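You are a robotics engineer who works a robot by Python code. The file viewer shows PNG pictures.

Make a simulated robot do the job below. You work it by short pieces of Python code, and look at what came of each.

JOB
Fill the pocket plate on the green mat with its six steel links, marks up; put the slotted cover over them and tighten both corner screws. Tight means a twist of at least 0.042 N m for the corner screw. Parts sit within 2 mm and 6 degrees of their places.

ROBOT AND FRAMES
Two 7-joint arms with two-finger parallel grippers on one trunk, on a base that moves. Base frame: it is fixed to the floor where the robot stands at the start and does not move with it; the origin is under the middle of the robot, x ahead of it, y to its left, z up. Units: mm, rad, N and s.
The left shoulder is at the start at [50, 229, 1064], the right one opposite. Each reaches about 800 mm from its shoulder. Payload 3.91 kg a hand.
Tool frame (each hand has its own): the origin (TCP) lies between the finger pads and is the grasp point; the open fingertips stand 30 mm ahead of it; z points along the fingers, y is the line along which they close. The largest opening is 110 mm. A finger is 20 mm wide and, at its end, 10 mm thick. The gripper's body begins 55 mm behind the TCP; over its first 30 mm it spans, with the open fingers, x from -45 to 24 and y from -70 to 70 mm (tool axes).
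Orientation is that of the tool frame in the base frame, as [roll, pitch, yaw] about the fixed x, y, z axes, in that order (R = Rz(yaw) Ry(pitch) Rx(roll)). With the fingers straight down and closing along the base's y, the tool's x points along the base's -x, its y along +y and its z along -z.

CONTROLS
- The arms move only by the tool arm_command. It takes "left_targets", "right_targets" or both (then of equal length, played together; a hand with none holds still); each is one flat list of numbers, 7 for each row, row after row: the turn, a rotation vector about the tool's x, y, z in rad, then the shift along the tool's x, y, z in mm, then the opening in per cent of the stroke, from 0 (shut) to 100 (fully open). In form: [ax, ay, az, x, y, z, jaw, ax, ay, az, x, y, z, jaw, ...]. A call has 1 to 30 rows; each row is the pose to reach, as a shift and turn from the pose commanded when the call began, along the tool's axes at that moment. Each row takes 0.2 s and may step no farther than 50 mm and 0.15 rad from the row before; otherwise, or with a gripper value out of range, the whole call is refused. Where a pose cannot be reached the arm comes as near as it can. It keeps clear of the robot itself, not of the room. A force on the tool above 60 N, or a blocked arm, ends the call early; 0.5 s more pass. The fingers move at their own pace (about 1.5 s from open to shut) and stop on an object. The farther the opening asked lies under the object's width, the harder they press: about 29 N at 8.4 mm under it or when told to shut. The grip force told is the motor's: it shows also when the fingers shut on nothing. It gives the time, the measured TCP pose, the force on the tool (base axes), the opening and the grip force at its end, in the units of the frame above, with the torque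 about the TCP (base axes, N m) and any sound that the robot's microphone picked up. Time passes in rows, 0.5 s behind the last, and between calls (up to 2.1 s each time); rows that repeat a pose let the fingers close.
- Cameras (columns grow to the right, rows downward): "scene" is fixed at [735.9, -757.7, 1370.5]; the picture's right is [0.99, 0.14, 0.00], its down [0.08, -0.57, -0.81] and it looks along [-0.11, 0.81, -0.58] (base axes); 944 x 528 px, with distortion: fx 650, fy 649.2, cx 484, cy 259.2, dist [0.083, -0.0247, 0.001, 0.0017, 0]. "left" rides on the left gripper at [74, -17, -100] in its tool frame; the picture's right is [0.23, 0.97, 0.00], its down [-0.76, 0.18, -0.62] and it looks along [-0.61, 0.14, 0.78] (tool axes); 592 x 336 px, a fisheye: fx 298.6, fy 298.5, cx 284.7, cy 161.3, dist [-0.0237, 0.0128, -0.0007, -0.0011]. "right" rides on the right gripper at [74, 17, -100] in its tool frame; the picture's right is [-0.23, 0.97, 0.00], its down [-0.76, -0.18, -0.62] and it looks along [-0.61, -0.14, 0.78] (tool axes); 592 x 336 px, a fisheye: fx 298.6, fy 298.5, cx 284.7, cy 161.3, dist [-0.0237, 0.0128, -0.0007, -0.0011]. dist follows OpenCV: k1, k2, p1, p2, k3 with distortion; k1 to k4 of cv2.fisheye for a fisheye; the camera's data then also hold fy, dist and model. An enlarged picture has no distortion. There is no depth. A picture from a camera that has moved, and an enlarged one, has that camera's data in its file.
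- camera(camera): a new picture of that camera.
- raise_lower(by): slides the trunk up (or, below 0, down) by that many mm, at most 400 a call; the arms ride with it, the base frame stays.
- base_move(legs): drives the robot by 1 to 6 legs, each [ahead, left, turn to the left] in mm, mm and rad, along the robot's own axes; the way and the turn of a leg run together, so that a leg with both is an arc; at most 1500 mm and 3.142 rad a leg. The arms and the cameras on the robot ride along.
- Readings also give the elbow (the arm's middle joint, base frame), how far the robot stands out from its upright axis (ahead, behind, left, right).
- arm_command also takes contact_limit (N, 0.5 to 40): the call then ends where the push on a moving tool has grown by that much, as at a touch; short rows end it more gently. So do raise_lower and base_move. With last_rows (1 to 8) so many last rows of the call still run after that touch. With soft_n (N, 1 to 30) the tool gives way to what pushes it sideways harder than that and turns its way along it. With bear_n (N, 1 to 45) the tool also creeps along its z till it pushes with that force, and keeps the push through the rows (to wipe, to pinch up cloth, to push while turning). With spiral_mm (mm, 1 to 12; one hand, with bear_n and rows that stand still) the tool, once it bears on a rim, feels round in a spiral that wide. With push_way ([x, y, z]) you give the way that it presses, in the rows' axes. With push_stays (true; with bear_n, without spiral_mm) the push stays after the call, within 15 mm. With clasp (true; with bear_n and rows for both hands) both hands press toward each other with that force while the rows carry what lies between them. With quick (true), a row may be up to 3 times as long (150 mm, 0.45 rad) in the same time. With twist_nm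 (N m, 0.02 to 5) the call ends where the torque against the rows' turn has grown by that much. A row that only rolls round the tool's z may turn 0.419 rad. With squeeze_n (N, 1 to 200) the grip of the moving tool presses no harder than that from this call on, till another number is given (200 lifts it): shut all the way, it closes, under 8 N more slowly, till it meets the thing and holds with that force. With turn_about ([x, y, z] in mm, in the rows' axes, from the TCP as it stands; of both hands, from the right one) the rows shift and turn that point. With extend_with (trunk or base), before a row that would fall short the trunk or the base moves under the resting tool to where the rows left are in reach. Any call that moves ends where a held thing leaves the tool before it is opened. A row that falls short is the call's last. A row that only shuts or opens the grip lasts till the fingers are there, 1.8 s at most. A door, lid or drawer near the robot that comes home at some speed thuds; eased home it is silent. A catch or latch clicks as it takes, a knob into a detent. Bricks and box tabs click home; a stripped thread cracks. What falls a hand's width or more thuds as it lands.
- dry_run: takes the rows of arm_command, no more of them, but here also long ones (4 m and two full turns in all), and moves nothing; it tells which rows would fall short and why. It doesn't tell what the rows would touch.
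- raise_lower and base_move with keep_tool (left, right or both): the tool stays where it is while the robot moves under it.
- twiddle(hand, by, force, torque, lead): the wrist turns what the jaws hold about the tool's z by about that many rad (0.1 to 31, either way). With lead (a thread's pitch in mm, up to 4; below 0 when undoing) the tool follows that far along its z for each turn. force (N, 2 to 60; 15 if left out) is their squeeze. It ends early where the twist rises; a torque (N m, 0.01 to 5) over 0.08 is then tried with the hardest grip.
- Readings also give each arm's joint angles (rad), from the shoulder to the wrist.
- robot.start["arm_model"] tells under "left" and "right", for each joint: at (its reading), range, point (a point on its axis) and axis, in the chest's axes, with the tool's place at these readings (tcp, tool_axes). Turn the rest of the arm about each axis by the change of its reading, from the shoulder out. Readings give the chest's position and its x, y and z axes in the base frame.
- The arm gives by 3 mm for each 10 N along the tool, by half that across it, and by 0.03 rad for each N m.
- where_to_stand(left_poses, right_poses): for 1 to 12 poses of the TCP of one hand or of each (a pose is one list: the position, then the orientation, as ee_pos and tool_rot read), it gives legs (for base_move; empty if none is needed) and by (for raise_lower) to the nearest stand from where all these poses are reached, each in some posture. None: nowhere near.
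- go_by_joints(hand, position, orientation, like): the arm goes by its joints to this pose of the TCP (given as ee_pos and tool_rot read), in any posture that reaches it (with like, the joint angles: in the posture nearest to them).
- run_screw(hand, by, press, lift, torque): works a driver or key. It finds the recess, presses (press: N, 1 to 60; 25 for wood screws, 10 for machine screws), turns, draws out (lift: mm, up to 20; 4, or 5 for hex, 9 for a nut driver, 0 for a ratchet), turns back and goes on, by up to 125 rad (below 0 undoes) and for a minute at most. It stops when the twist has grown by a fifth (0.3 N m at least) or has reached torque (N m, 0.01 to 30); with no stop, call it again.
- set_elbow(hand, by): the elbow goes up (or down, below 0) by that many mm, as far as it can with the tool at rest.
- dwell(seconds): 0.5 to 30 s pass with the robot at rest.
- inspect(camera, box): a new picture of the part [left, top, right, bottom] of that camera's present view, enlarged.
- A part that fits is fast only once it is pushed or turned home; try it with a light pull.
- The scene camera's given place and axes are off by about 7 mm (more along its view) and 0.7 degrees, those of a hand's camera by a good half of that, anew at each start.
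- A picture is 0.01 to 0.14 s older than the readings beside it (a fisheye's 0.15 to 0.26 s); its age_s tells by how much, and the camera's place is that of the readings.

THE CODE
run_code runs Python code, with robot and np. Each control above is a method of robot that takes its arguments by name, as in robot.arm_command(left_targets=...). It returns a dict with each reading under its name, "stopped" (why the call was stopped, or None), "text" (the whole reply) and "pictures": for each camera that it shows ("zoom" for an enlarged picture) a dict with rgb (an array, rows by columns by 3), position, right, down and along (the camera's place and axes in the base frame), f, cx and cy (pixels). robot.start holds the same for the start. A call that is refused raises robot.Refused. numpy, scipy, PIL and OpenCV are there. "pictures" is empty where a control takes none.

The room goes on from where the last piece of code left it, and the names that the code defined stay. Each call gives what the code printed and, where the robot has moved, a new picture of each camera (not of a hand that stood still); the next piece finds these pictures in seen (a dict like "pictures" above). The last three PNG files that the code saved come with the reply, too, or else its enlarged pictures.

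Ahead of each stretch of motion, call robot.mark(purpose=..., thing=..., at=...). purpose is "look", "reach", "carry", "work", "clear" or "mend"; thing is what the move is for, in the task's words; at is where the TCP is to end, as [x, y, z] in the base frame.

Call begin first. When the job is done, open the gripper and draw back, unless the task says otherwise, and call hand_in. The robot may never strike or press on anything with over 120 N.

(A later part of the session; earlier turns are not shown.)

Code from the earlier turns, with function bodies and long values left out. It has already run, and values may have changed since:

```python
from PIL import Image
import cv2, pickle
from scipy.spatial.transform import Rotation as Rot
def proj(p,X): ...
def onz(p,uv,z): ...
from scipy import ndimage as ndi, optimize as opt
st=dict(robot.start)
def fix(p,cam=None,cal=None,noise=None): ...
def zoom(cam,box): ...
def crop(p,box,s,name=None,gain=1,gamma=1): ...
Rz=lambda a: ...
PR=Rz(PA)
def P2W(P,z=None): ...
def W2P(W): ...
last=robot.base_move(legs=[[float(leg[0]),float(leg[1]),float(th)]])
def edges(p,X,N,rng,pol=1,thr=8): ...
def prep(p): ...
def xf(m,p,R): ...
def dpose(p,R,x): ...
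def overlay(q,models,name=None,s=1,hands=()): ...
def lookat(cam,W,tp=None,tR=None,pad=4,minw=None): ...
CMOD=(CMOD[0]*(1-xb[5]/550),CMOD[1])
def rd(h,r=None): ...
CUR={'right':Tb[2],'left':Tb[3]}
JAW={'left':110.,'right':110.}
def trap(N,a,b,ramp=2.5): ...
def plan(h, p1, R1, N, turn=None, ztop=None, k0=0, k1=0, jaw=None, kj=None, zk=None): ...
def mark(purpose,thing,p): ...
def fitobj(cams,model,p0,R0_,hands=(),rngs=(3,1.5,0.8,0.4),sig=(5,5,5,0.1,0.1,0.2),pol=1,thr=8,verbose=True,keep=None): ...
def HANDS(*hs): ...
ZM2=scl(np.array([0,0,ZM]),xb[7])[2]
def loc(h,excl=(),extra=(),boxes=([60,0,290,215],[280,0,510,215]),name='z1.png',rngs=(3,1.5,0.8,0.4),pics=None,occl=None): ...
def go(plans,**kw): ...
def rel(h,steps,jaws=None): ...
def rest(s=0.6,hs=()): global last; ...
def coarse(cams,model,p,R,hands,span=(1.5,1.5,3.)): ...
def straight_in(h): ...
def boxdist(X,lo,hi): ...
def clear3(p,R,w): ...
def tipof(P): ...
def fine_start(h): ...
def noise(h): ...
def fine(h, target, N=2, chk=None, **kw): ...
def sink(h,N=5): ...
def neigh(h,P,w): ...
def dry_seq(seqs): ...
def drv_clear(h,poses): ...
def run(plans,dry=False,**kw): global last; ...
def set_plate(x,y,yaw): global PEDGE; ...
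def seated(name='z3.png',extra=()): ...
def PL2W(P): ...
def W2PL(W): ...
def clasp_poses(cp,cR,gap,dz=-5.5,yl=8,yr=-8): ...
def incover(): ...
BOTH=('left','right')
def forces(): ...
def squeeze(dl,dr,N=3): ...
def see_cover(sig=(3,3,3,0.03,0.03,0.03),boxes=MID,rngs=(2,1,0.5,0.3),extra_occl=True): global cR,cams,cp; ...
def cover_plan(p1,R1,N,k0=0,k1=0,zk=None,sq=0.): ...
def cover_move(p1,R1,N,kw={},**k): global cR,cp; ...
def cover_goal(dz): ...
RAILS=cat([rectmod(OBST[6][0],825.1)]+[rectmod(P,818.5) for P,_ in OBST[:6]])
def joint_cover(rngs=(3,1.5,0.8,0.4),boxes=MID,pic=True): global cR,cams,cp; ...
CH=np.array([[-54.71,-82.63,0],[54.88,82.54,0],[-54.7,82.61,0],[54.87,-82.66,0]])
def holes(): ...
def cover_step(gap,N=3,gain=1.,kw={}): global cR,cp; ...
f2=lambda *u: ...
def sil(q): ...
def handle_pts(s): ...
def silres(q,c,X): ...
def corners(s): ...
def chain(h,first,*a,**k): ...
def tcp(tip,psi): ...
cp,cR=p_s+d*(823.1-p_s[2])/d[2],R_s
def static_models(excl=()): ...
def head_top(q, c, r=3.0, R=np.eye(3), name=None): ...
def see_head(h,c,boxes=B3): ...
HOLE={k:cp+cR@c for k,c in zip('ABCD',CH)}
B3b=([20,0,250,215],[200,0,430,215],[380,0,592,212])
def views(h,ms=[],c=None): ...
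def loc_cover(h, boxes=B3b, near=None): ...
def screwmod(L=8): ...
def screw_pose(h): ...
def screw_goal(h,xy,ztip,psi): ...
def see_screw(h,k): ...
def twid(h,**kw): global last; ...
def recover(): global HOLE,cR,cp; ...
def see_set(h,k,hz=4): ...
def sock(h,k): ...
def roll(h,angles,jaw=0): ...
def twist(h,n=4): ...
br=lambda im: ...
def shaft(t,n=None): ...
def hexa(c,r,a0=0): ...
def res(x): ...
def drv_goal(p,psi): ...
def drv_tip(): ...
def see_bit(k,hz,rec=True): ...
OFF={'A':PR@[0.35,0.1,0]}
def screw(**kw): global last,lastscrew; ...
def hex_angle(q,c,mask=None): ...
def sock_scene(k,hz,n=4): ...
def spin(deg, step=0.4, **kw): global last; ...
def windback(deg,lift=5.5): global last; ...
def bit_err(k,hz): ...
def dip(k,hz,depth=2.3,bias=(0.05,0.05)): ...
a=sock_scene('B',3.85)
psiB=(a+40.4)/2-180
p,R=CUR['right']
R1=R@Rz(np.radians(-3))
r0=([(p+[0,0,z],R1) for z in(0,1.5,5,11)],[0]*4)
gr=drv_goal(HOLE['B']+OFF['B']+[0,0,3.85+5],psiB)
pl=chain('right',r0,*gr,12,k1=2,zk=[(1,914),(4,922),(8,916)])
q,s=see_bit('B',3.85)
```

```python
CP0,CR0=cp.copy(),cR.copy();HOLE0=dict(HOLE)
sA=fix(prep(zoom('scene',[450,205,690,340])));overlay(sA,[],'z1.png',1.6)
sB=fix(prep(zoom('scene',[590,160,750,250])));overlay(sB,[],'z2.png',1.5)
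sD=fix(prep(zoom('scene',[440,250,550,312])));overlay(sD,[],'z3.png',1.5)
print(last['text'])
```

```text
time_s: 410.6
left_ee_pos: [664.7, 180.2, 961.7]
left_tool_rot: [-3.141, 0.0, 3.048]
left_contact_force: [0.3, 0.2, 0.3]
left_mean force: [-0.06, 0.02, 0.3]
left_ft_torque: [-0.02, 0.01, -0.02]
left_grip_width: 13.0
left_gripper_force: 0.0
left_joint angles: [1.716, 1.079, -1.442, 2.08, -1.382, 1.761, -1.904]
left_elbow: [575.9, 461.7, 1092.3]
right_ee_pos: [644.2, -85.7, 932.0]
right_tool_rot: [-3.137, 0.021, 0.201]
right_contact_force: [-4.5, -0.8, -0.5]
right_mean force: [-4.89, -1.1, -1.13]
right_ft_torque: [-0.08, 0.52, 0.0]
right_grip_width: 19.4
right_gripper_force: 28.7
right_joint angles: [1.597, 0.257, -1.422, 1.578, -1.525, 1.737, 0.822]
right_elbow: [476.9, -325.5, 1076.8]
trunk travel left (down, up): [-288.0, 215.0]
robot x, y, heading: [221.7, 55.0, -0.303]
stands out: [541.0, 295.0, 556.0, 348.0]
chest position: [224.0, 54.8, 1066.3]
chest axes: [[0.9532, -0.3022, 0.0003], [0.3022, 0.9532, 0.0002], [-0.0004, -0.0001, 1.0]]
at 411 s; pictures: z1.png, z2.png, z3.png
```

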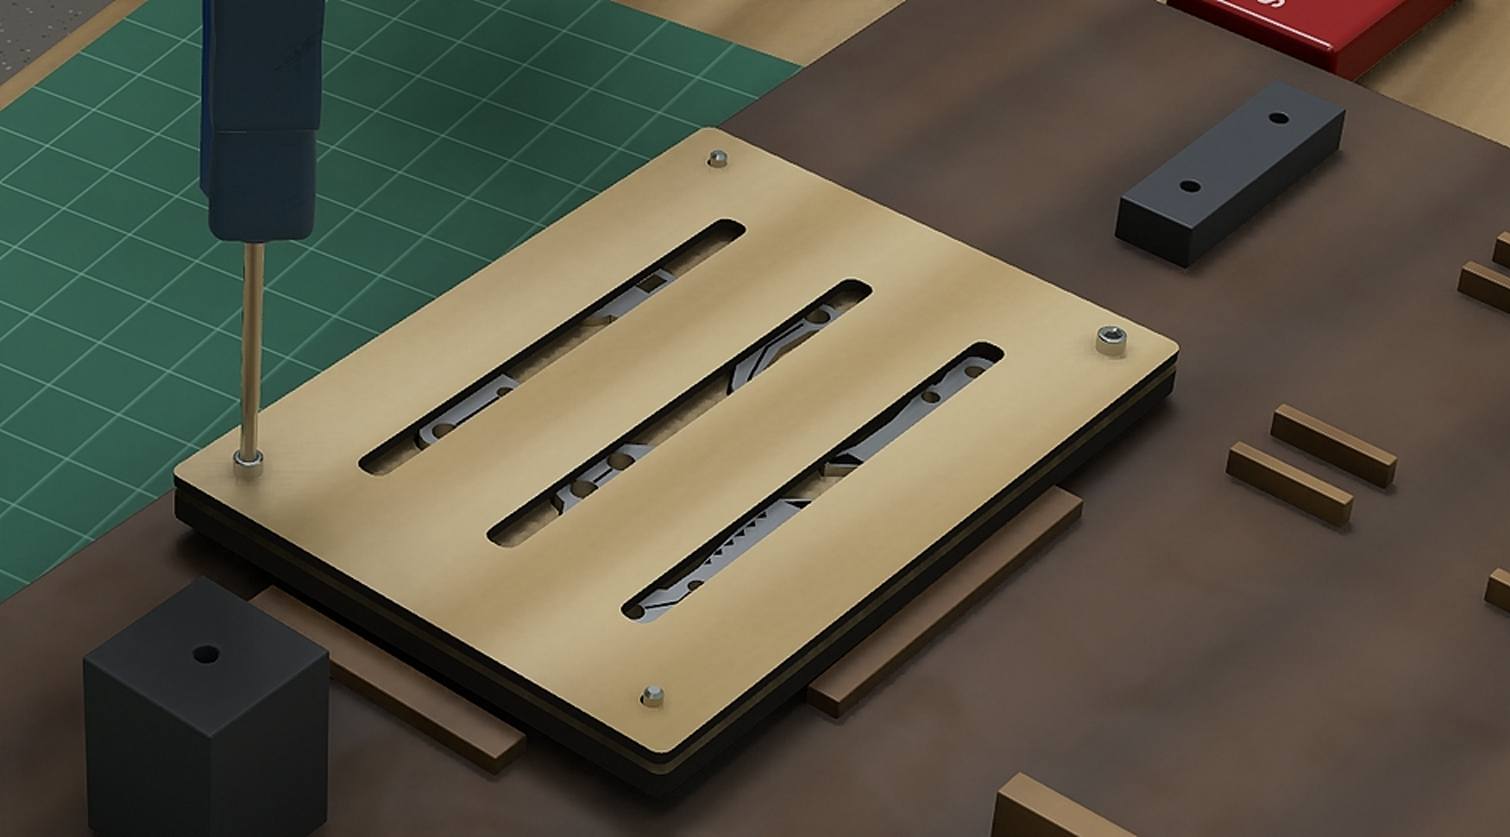

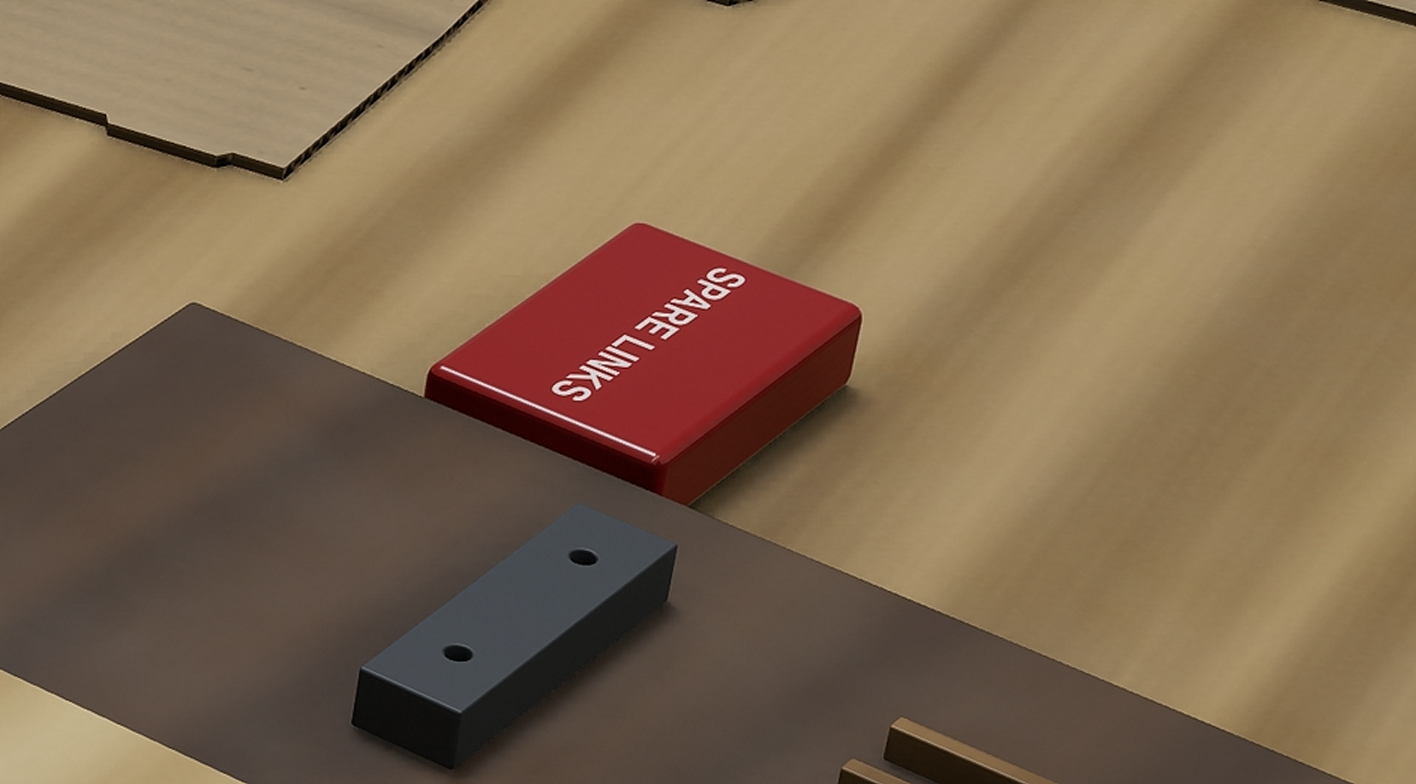

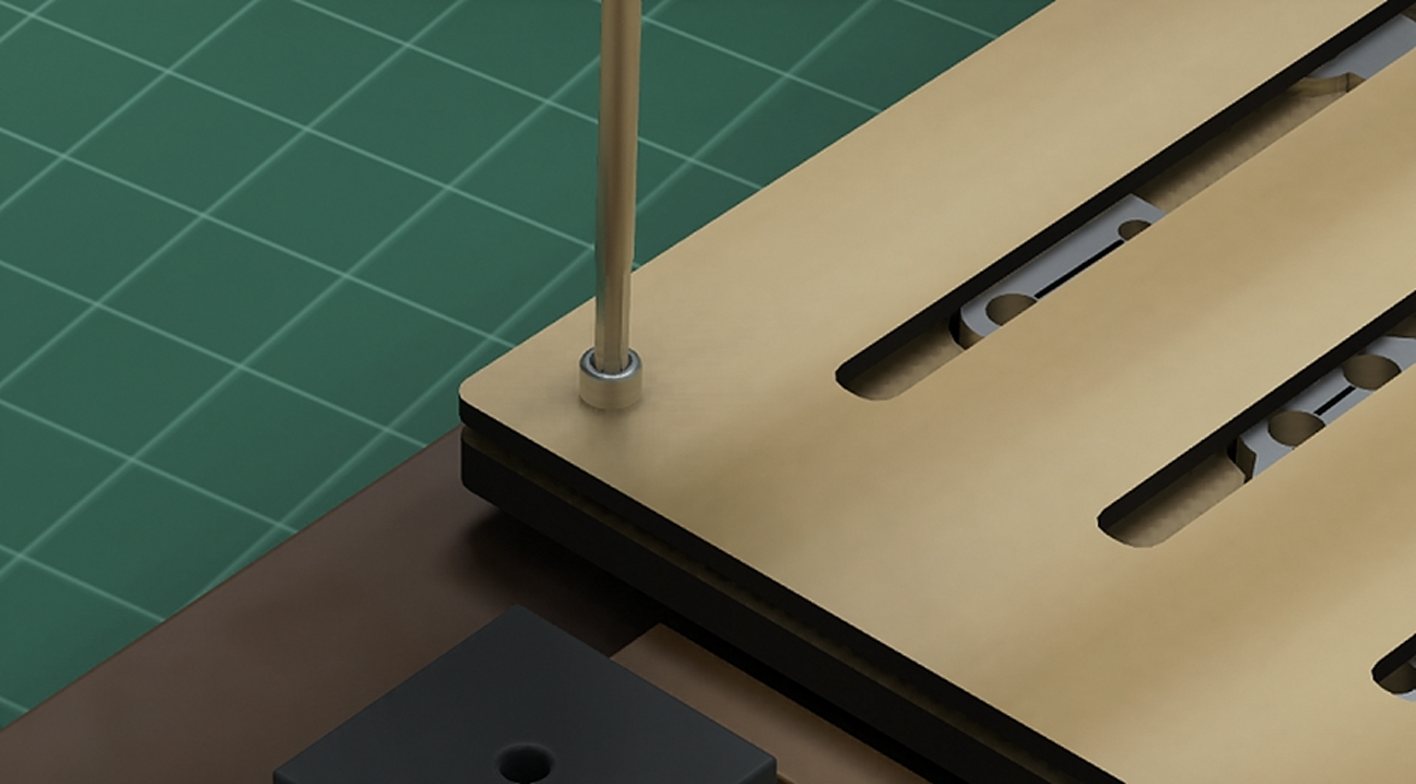

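```python
g16=lambda *u:(np.array(u,float)+.5)/1.6-.5
U=np.array([g16(248,459),g16(1111,334),g16(718,155),g16(653,691)]);Lc=np.array(CH)+np.array([[0.3,0.1,3.85],[0.2,0.1,3.85],[0.2,0.1,2.7],[0.3,0.3,2.7]])
def res(x):
    p,R=dpose(CP0+PR@[115,160,3],CR0,x);return np.r_[(proj(sA,Lc@R.T+p)-U).ravel(),x[2]/2,x[3:5]/0.05]
r=opt.least_squares(res,np.zeros(6));p,R=dpose(CP0+PR@[115,160,3],CR0,r.x);print(r.fun.round(1))
CUR['right']=rd('right')
cp,cR=fitobj([sA],CMOD,p,R,HANDS('right'),rngs=(3,2,1,0.5,0.3),thr=15);cp=cp+PR@[0.3,-0.5,0.5]
print('plate underside corners',[W2P(cp+cR@[a*66,b*94,-11.5]).round(1).tolist() for a,b in((-1,-1),(1,1),(-1,1),(1,-1))])
S0=fix(st['pictures']['scene'],'scene');S1=fix(robot.camera(camera='scene')['pictures']['scene'],'scene')
crop(S0,[600,170,710,235],8,'z1.png');crop(S1,[600,170,710,235],8,'z2.png')
print('board before',[W2P(onz(S0,np.array(u,float),811.6))[0].round(1) for u in[(256,379),(476,211),(681,286)]])
print('board now',[W2P(onz(S1,np.array(u,float),811.6))[0].round(1) for u in[(411.5,326),(611,194),(823,283),(646,486)]])
Image.fromarray(cv2.resize(S0['rgb'],None,fx=1.6,fy=1.6,interpolation=cv2.INTER_CUBIC)).save('z3.png')
```

```text
[-0.1 -0.1 -0.1 -0.1  0.1  0.1  0.1  0.1  0.  -0.3  0.1]
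fit [117.16 155.46 827.14] rot [-8.3  -0.01 -1.  ] d [ 0.45 -0.47  1.  ] sd [0.01 0.15 0.11] [0.01 0.01 0.01] bias [0.] n [429] inl 0.85
plate underside corners [[38.6, 71.3, 817.6], [196.3, 238.2, 814.7], [65.7, 257.3, 814.3], [169.2, 52.2, 817.9]]
board before [array([ -76.5, -197.1,  811.6]), array([-76.3, 236.3, 811.6]), array([259.9, 236.5, 811.6])]
board now [array([ 12.6, -29.9, 811.6]), array([ 77.2, 403.4, 811.6]), array([409.7, 347.7, 811.6]), array([344.1, -76.4, 811.6])]
at 411 s; pictures: z1.png, z2.png, z3.png
```

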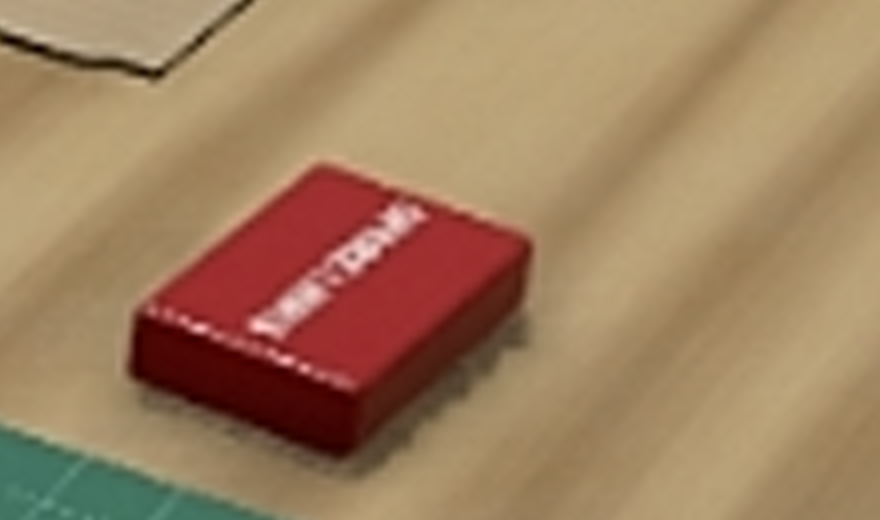

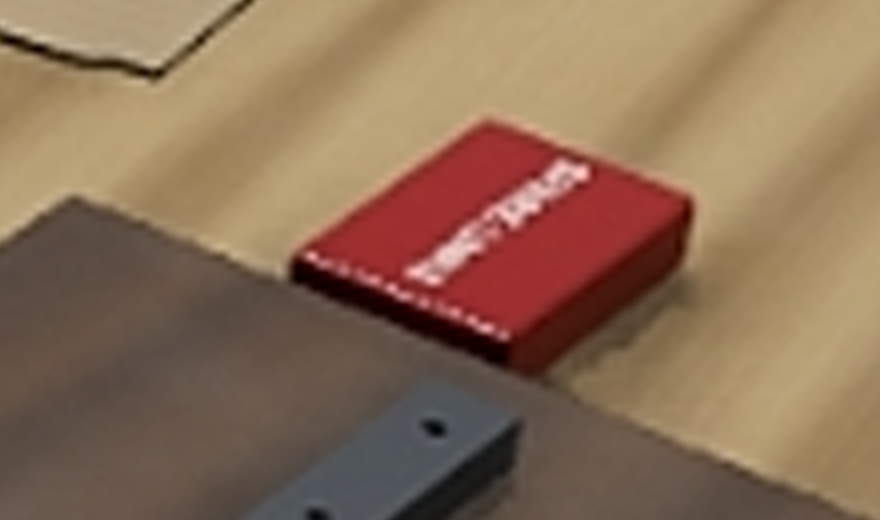

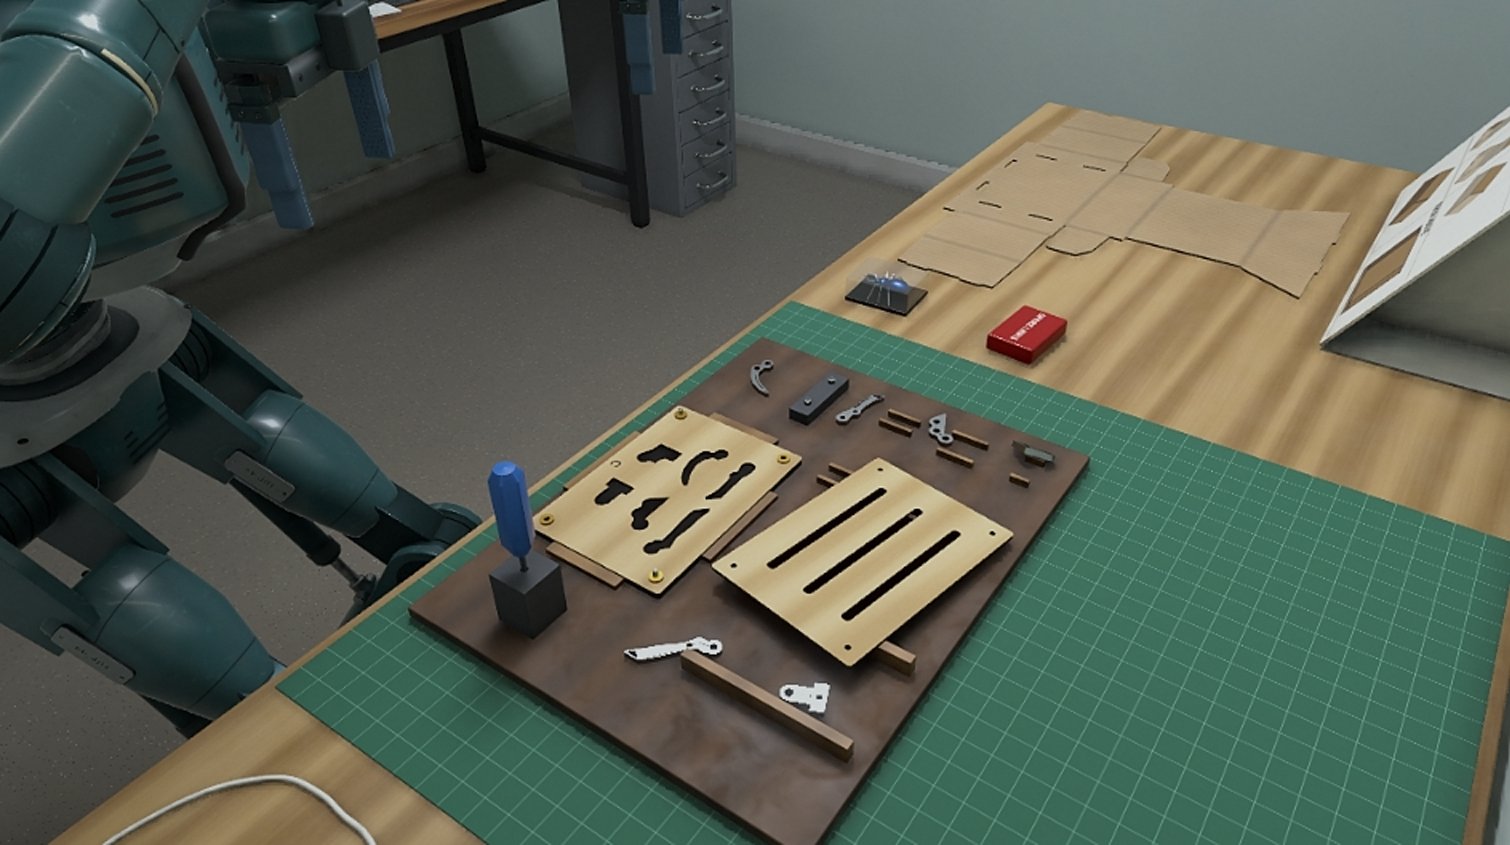

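```python
b0=np.array([W2P(onz(S0,np.array([600,170])+np.array(u)/8,820))[0] for u in[(322,161),(531,236),(362,393),(136,310)]])
b1=np.array([W2P(onz(S1,np.array([600,170])+np.array(u)/8,820))[0] for u in[(486,118),(693,196),(516,341),(293,256)]])
ang=lambda b:np.degrees(np.arctan2(*((b[0]+b[1]-b[2]-b[3])[1::-1])))
print('box',b0.mean(0),b1.mean(0),np.linalg.norm(b1.mean(0)-b0.mean(0)),ang(b0),ang(b1),np.linalg.norm(b1-b0,axis=1));print(b0,b1)
print(type(RAILS),RAILS if not isinstance(RAILS,tuple) else RAILS[0].shape)
g15=lambda *u:(np.array(u,float)+.5)/1.5-.5
pairs=[((1.7,-154.1,856),onz(sA,g16(205,654),856)),((31.2,154.75,823.4),onz(sA,g16(1190,186),823.4)),((31.0,194.5,823.4),onz(sA,g16(1278,118),823.4)),((-76.3,236.3,811.6),onz(sB,g15(192,302),811.6))]
A=np.array([a[:2] for a,_ in pairs[:3]]);Bq=np.array([W2P(b)[0][:2] for _,b in pairs[:3]])
def rigid(A,B):
    a=A-A.mean(0);b=B-B.mean(0);th=np.angle(((b[:,0]+1j*b[:,1])*(a[:,0]-1j*a[:,1])).sum());R=Rz(th)[:2,:2];t=B.mean(0)-R@A.mean(0);print('rigid',t,np.degrees(th),(A@R.T+t-B).round(2).tolist());return t,th
bt,bth=rigid(A,Bq)
inb=lambda X:(np.atleast_2d(W2P(X))-[*bt,0])@Rz(bth)
print('cover centre in board',inb(cp),'yaw',Rot.from_matrix(PR.T@cR).as_euler('zyx',degrees=True)[0]-np.degrees(bth),'before',W2P(CP0))
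print('corner',inb(pairs[3][1]))
for u in[(272,586),(526,738),(498,758),(808,688),(836,703),(1083,502),(1058,486)]: print('fence',inb(onz(sA,g16(*u),816.5)),inb(onz(sA,g16(*u),815.6)))
for u in[(499,773),(837,718)]: print('fence foot',inb(onz(sA,g16(*u),811.6)))
Image.fromarray(np.hstack([zoom('right',[110,0,290,150])['rgb'],zoom('right',[240,0,420,150])['rgb']])).save('z1.png')
Image.fromarray(robot.camera(camera='left')['pictures']['left']['rgb']).save('z2.png')
```

```text
box [136.83 389.   820.  ] [155.5  423.03 820.  ] 38.81009508929793 85.87637291282128 82.82314722333321 [40.26 38.34 37.52 39.32]
[[116.4  427.48 820.  ]
 [162.48 423.03 820.  ]
 [158.31 351.06 820.  ]
 [110.12 354.44 820.  ]] [[136.92 462.11 820.  ]
 [183.06 455.37 820.  ]
 [175.1  384.62 820.  ]
 [126.9  390.   820.  ]]
<class 'tuple'> (316, 3)
rigid [117.32 153.87] -8.479690710331186 [[-0.06, -0.25], [0.01, 0.07], [0.05, 0.17]]
cover centre in board [[ -0.02   1.1  827.64]] yaw 0.17525586585335162 before [ -0.62  -0.35 823.1 ]
corner [[-77.35 237.5  811.6 ]]
fence [[-34.35 -95.6  816.5 ]] [[-35.07 -94.81 815.6 ]]
fence [[ 35.31 -95.78 816.5 ]] [[ 34.7  -94.99 815.6 ]]
fence [[  35.   -104.15  816.5 ]] [[  34.39 -103.38  815.6 ]]
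fence [[ 67.83 -44.98 816.5 ]] [[ 67.27 -44.1  815.6 ]]
fence [[ 74.75 -44.82 816.5 ]] [[ 74.2  -43.94 815.6 ]]
fence [[ 75.16  44.3  816.5 ]] [[ 74.61  45.32 815.6 ]]
fence [[ 68.08  45.3  816.5 ]] [[ 67.53  46.32 815.6 ]]
fence foot [[  34.69 -103.2   811.6 ]]
fence foot [[ 74.66 -43.65 811.6 ]]
at 411 s; pictures: z1.png, z2.png
```

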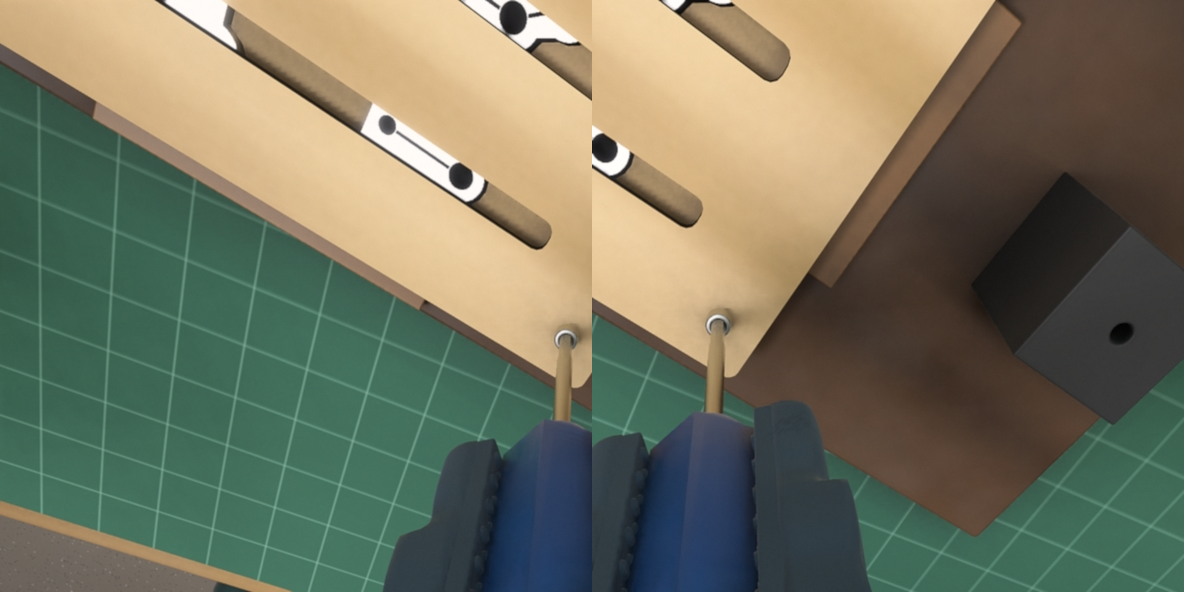

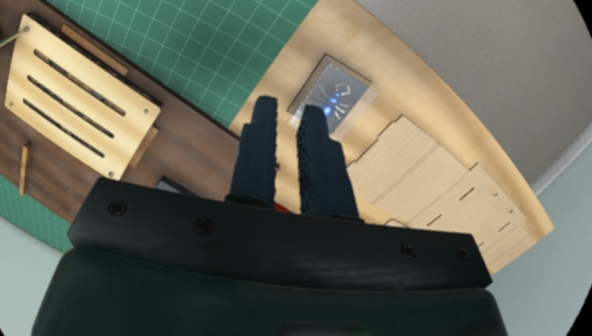

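```python
CUR['right']=gr   # the commanded pose
sockA=cp+cR@(CH[0]+[0.3,0.08,1.7]);d=(sockA-drv_tip())@PR;print('socket floor minus commanded bit',d, 'force dir',np.array(last['right_mean force'])@PR)
f=np.array(last['right_mean force'])@PR;dx=f[:2]*0.33
mark('mend','pocket plate and its board',CUR['right'][0]-[0,0,7])
go({'right':rel('right',[[*(dx*0.5),-0.5],[*dx,-1.5],[*dx,-3],[*dx,-4.5],[*dx,-5.7],[*dx,-6.7],[*dx,-7.5]])},contact_limit=6);rest(0.8,['right']);print(last['right_mean force'])
CMD=CUR['right']
sA=fix(prep(zoom('scene',[450,205,690,340])))
p,R=fitobj([sA],CMOD,np.r_[cp[:2],823.1],PR@Rz(bth),HANDS('right'),rngs=(3,2,1,0.5,0.3),thr=15)
overlay(sA,[xf(CMOD,p,R)],'z1.png',1.6)
```

```text
socket floor minus commanded bit [-2.84 -1.07 -1.45] force dir [-3.92 -3.12 -1.13]
aim  tip [ 53.45  81.34 896.32] psi -142.79 tilt [0. 0.]
stopped: None t 412.5 ["right joints allow a turn about the tool's z of: [2.094, -3.84]"]
right read tip [ 51.39  80.38 895.3 ] psi -142.94 tilt [-0.14  0.08] F [-0.7, 0.4, 2.3] T [0.08, 0.17, -0.04] w 19.4 29.3 
   q [1.587, 0.271, -1.429, 1.609, -1.546, 1.717, 0.836] elbow [  11.07 -212.07 1073.9 ] chest z 1066.3
right F [-1.5, 0.9, 3.2] T [0.1, 0.12, 0.0] w 19.4 t 413.3
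[-1.62, 0.45, 2.19]
fit [117.12 155.15 822.62] rot [-8.29 -0.06  0.04] d [-0.34  0.19 -0.48] sd [0.01 0.15 0.12] [0.01 0.01 0.01] bias [0.] n [420] inl 0.86
at 413 s; pictures: scene, right, z1.png
```

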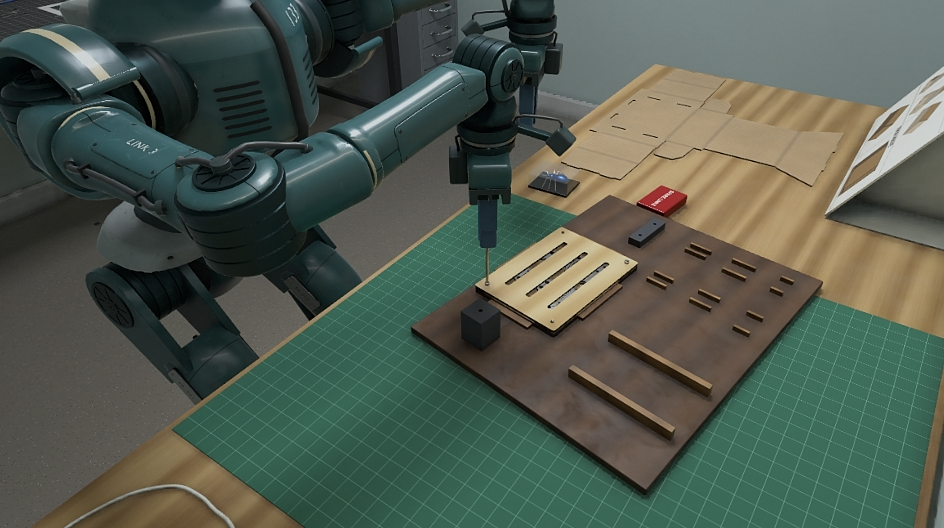

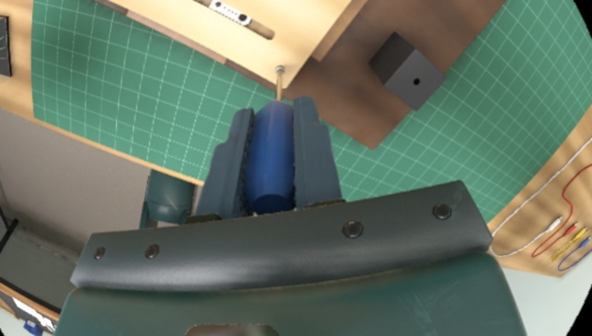

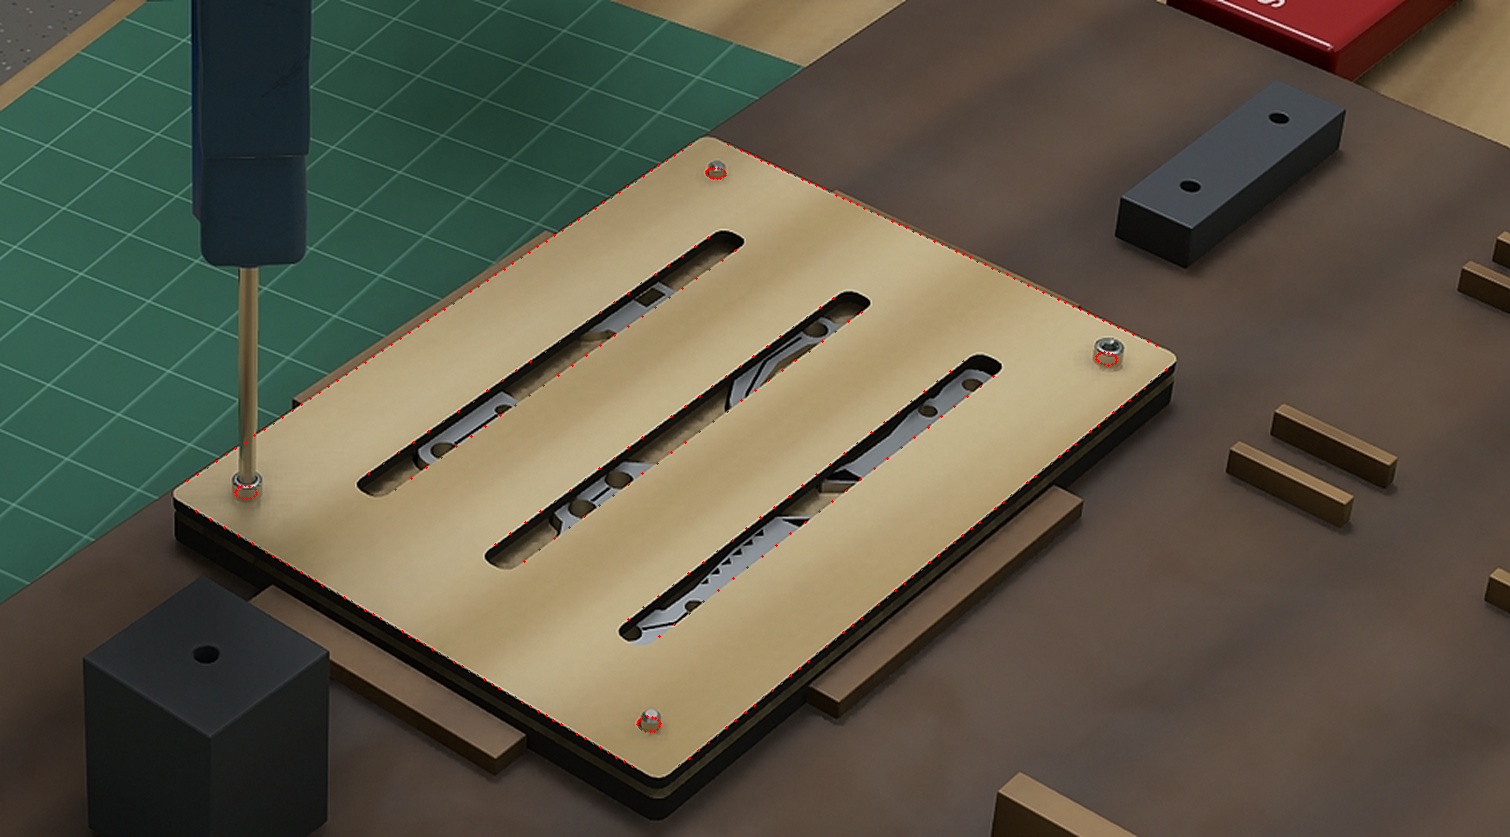

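```python
cp,cR=p,R;recover()
def slide(d,N):
    p,R=CUR['right'];s=trap(N,0,N,3.)
    go({'right':([(p+d*k,R) for k in s],[0]*N)},bear_n=3);rest(0.7,['right']);print(last['right_mean force'])
def find_cover(guessA,yaws):
    global cp,cR
    best=None
    for y in yaws:
        R=PR@Rz(np.radians(y));p=guessA-R@CH[0];p[2]=823.1
        if best is None: sC=fix(lookat('scene',xf(CMOD,p,R)[0],pad=25));best=(-1,)
        p,R=coarse([sC],CMOD,p,R,HANDS(*BOTH),span=(2.5,2.5,0.5));X,N=xf(CMOD,p,R);ok=edges(sC,X,N,0.5,thr=25)[0]
        if ok.sum()>best[0]: best=(ok.sum(),p,R)
    cp,cR=best[1:];sC=recover();overlay(sC,[xf(CMOD,cp,cR)],'z1.png',1.4)
D=(HOLE0['A']-HOLE['A'])*[1,1,0];print(D@PR)
mark('mend','pocket plate and its board',CUR['right'][0]+D)
A1=HOLE['A'].copy();slide(D*0.55,16);u=D/np.linalg.norm(D)
find_cover(A1+D*0.55-u*4,np.arange(-8,3,1.))
```

```text
fit [117.1  155.27 822.5 ] rot [-8.29 -0.04  0.04] d [-0.02  0.12 -0.12] sd [0.01 0.14 0.11] [0.01 0.01 0.01] bias [-0.] n [412] inl 0.89
cover moved [ 0.33 -0.58  0.48]
[-106.8  -163.63    0.  ]
aim  tip [ -5.29  -8.66 896.32] psi -142.79 tilt [0. 0.]
stopped: None t 416.8 ["right joints allow a turn about the tool's z of: [2.094, -3.84]"]
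right read tip [ -4.6   -7.74 895.4 ] psi -143.00 tilt [0.81 0.73] F [5.0, 1.7, 4.6] T [0.22, -0.36, 0.0] w 19.4 29.1 
   q [1.564, 0.581, -1.388, 2.051, -1.51, 1.719, 0.967] elbow [ -12.24 -309.51 1065.1 ] chest z 1066.3
right F [4.2, 1.9, 3.9] T [0.18, -0.39, 0.03] w 19.4 t 417.5
[4.17, 1.83, 3.8]
fit [ 53.06  76.12 822.54] rot [-1.2  -0.05  0.06] d [-0.31  0.48 -0.56] sd [0.02 0.14 0.12] [0.01 0.01 0.01] bias [0.] n [407] inl 0.87
cover moved [ 0.09 -0.1   0.  ]
at 418 s; pictures: scene, right, z1.png
```

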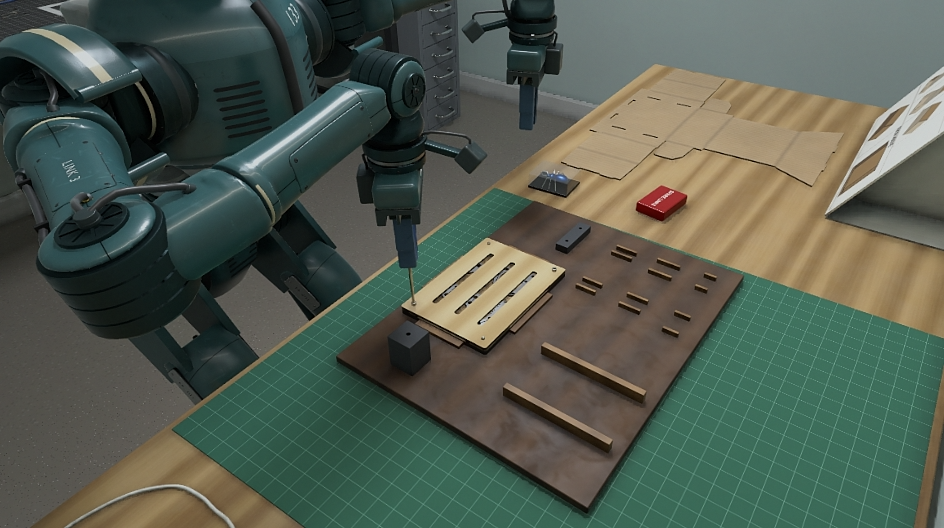

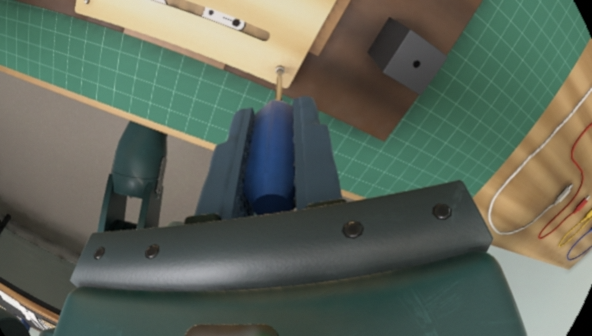

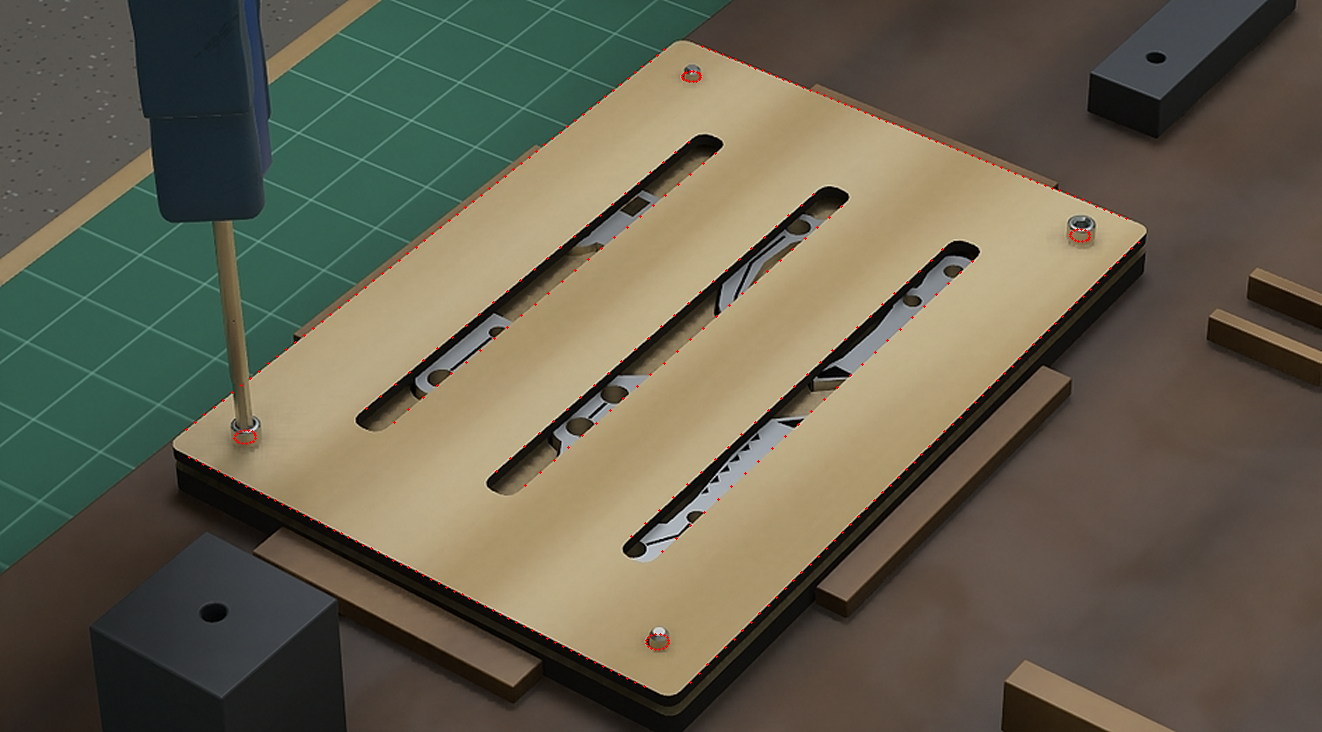

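```python
print('mat',ZM2)
loc('left',boxes=([0,0,215,215],[120,0,340,215]),name='z2.png')
gl=tcp(P2W([-88,205],807.5),0)
pl=plan('left',*gl,13,k1=4,zk=[(4,895),(8,835),(11,812)])
mark('mend','board under the pocket plate',gl[0])
go({'left':pl},contact_limit=None) if False else go({'left':pl});rest(0.7,BOTH)
loc('left',boxes=B3b,name='z3.png')
```

```text
mat 801.7653969886982
loc left d [-1.43 -0.08  0.94] [-0.    0.07  0.16] bias [0.12] sd [0.03 0.03 0.06] n 310 500 inl 0.81
seen tip [-42.59 329.54 931.17] psi 20.31 tilt [-0.06 -0.05]  vs aim [-2.59 -0.46  1.17]
aim  tip [-88.  205.  807.5] psi -0.00 tilt [-0.  0.]
stopped: None t 420.4 ["left joints allow a turn about the tool's z of: [1.222, -4.712]"]
left read tip [-88.9  204.71 807.68] psi 0.13 tilt [0.17 0.21] F [0.1, 0.2, 0.8] T [-0.02, 0.02, -0.03] w 13.0 0.0 
   q [1.468, 0.778, -1.614, 2.297, -1.707, 1.536, -1.759] elbow [-163.3   493.27 1041.3 ] chest z 1067.5
left F [0.2, 0.5, 0.6] T [-0.03, -0.01, 0.02] w 13.0 t 421.1
right F [3.8, 2.3, 3.5] T [0.21, -0.41, -0.02] w 19.4 t 421.1
loc left d [ 0.62 -0.22  0.83] [ 0.04 -0.04  0.03] bias [0.08] sd [0.06 0.04 0.04] n 42 310 inl 0.96
seen tip [-87.78 204.95 808.47] psi 0.09 tilt [0.1  0.15]  vs aim [ 0.22 -0.05  0.97]
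at 421 s; pictures: scene, left, z2.png, z3.png
```

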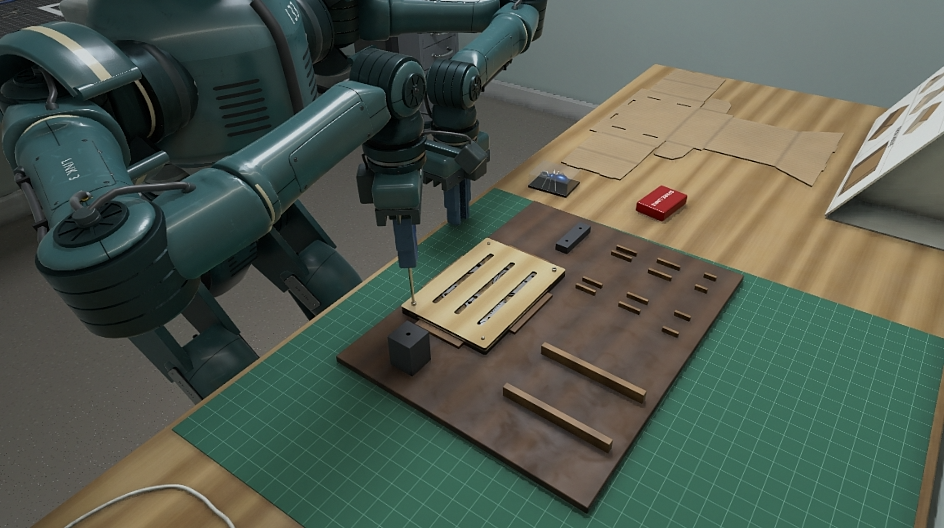

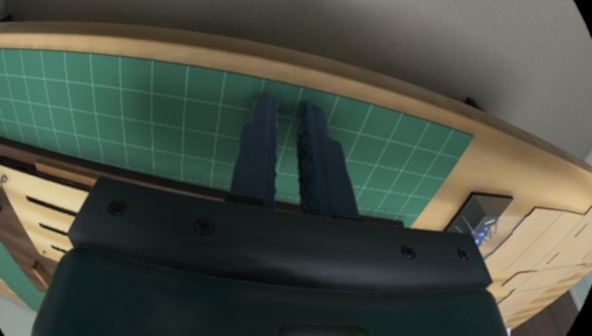

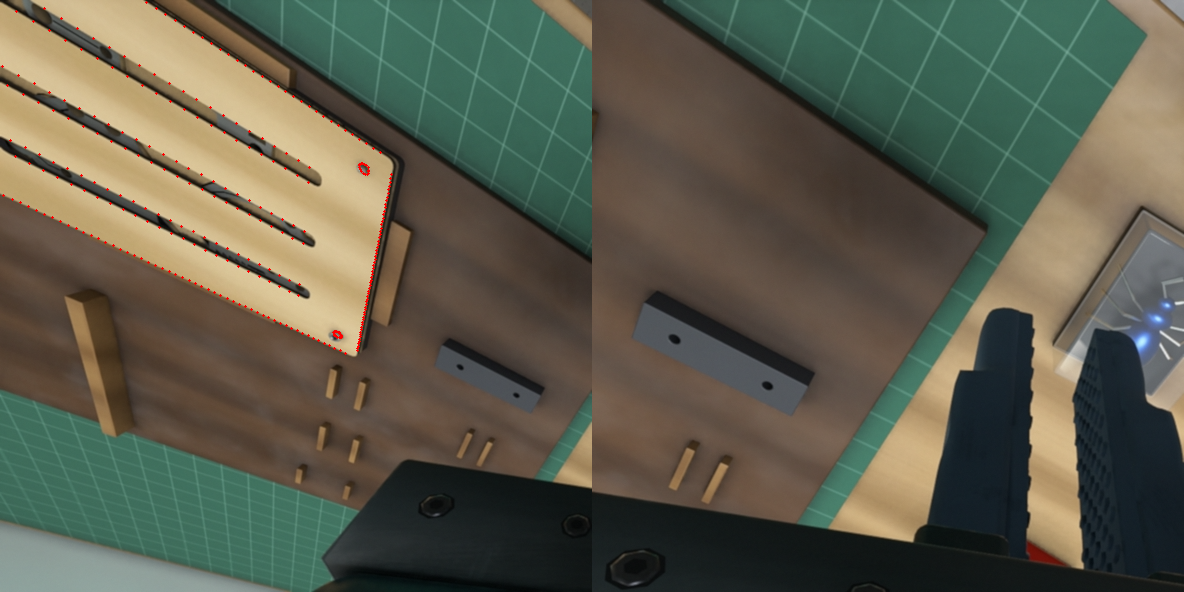

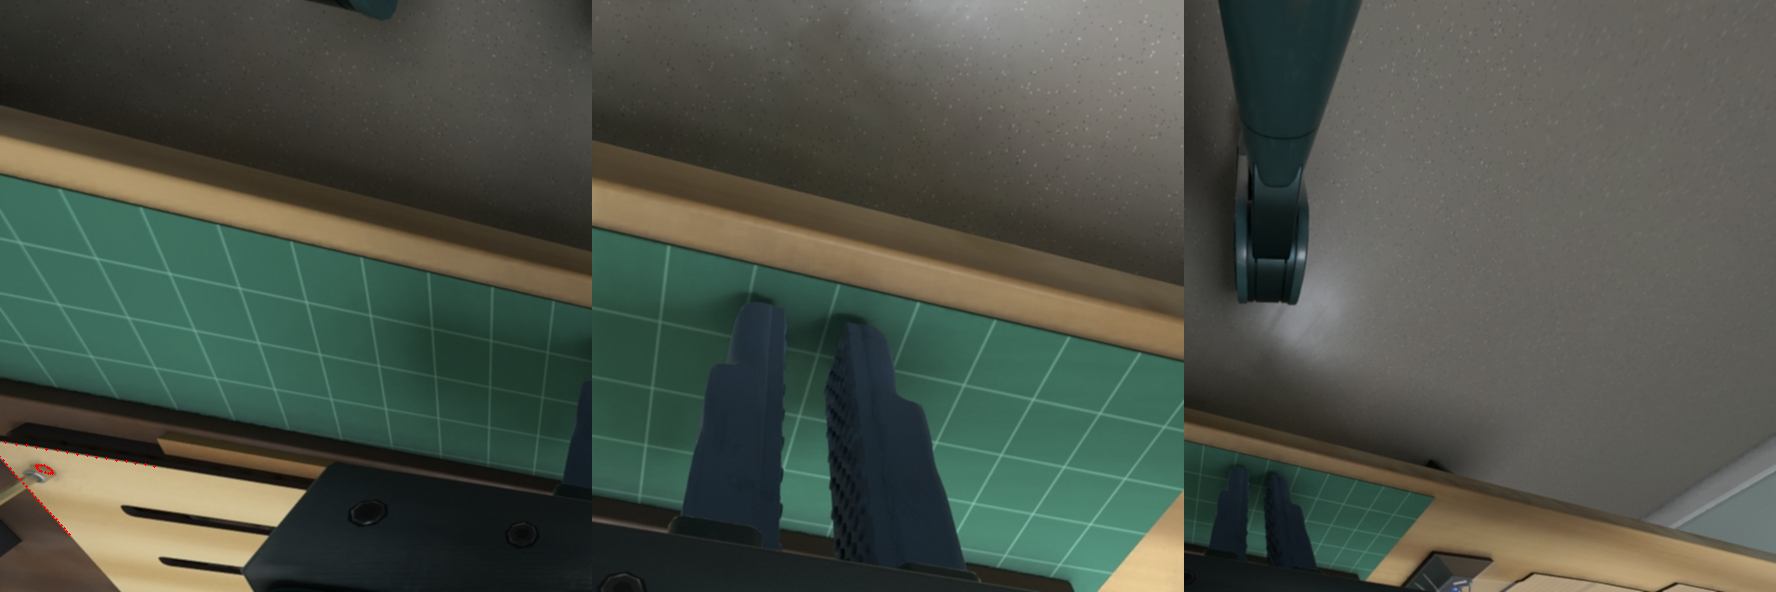

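```python
go({'left':rel('left',[[0.7,0,-1.2],[1.5,0,-2.5]])})
CG=P2W([-0.75,0.14],823.1);AG=CG+PR@CH[0]
D=(AG-HOLE['A'])*[1,1,0];print(D@PR)
mark('mend','pocket plate and its board',CUR['right'][0]+D)
slide(D,16);print('left',last['left_mean force'])
find_cover(AG,np.arange(-2,3,1.));print('cover off its first place',(cp-CG)@PR)
```

```text
aim  tip [-86.28 204.95 805.97] psi 0.09 tilt [0.1  0.15]
stopped: None t 421.8 ["left joints allow a turn about the tool's z of: [1.222, -4.712]"]
left read tip [-85.92 205.92 804.68] psi 0.13 tilt [0.17 0.21] F [-0.1, -0.4, -1.0] T [-0.03, 0.0, 0.0] w 13.0 0.1 
   q [1.463, 0.78, -1.618, 2.29, -1.714, 1.532, -1.768] elbow [-162.92  495.01 1039.6 ] chest z 1067.5
[-52.48 -76.57   0.  ]
aim  tip [-57.77 -85.22 896.32] psi -142.79 tilt [0. 0.]
stopped: None t 425.5 ["right joints allow a turn about the tool's z of: [1.92, -4.014]"]
right read tip [-56.57 -83.98 896.01] psi -143.05 tilt [1.12 1.17] F [6.7, 4.2, 1.4] T [0.4, -0.6, -0.01] w 19.4 28.9 
   q [1.538, 0.869, -1.333, 2.363, -1.456, 1.714, 0.995] elbow [ -52.79 -383.09 1066.1 ] chest z 1067.5
right F [6.9, 4.1, 1.1] T [0.39, -0.65, -0.04] w 19.4 t 426.2
[5.84, 3.5, 0.74]
left [-2.8, 0.05, -0.29]
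fit [  0.19   2.79 822.62] rot [ 0.15 -0.06  0.04] d [ 0.14  0.61 -0.48] sd [0.04 0.13 0.12] [0.01 0.01 0.01] bias [0.01] n [406] inl 0.88
cover moved [0.53 0.19 0.  ]
cover off its first place [1.33 2.22 0.  ]
at 426 s; pictures: scene, right, left, z1.png
```

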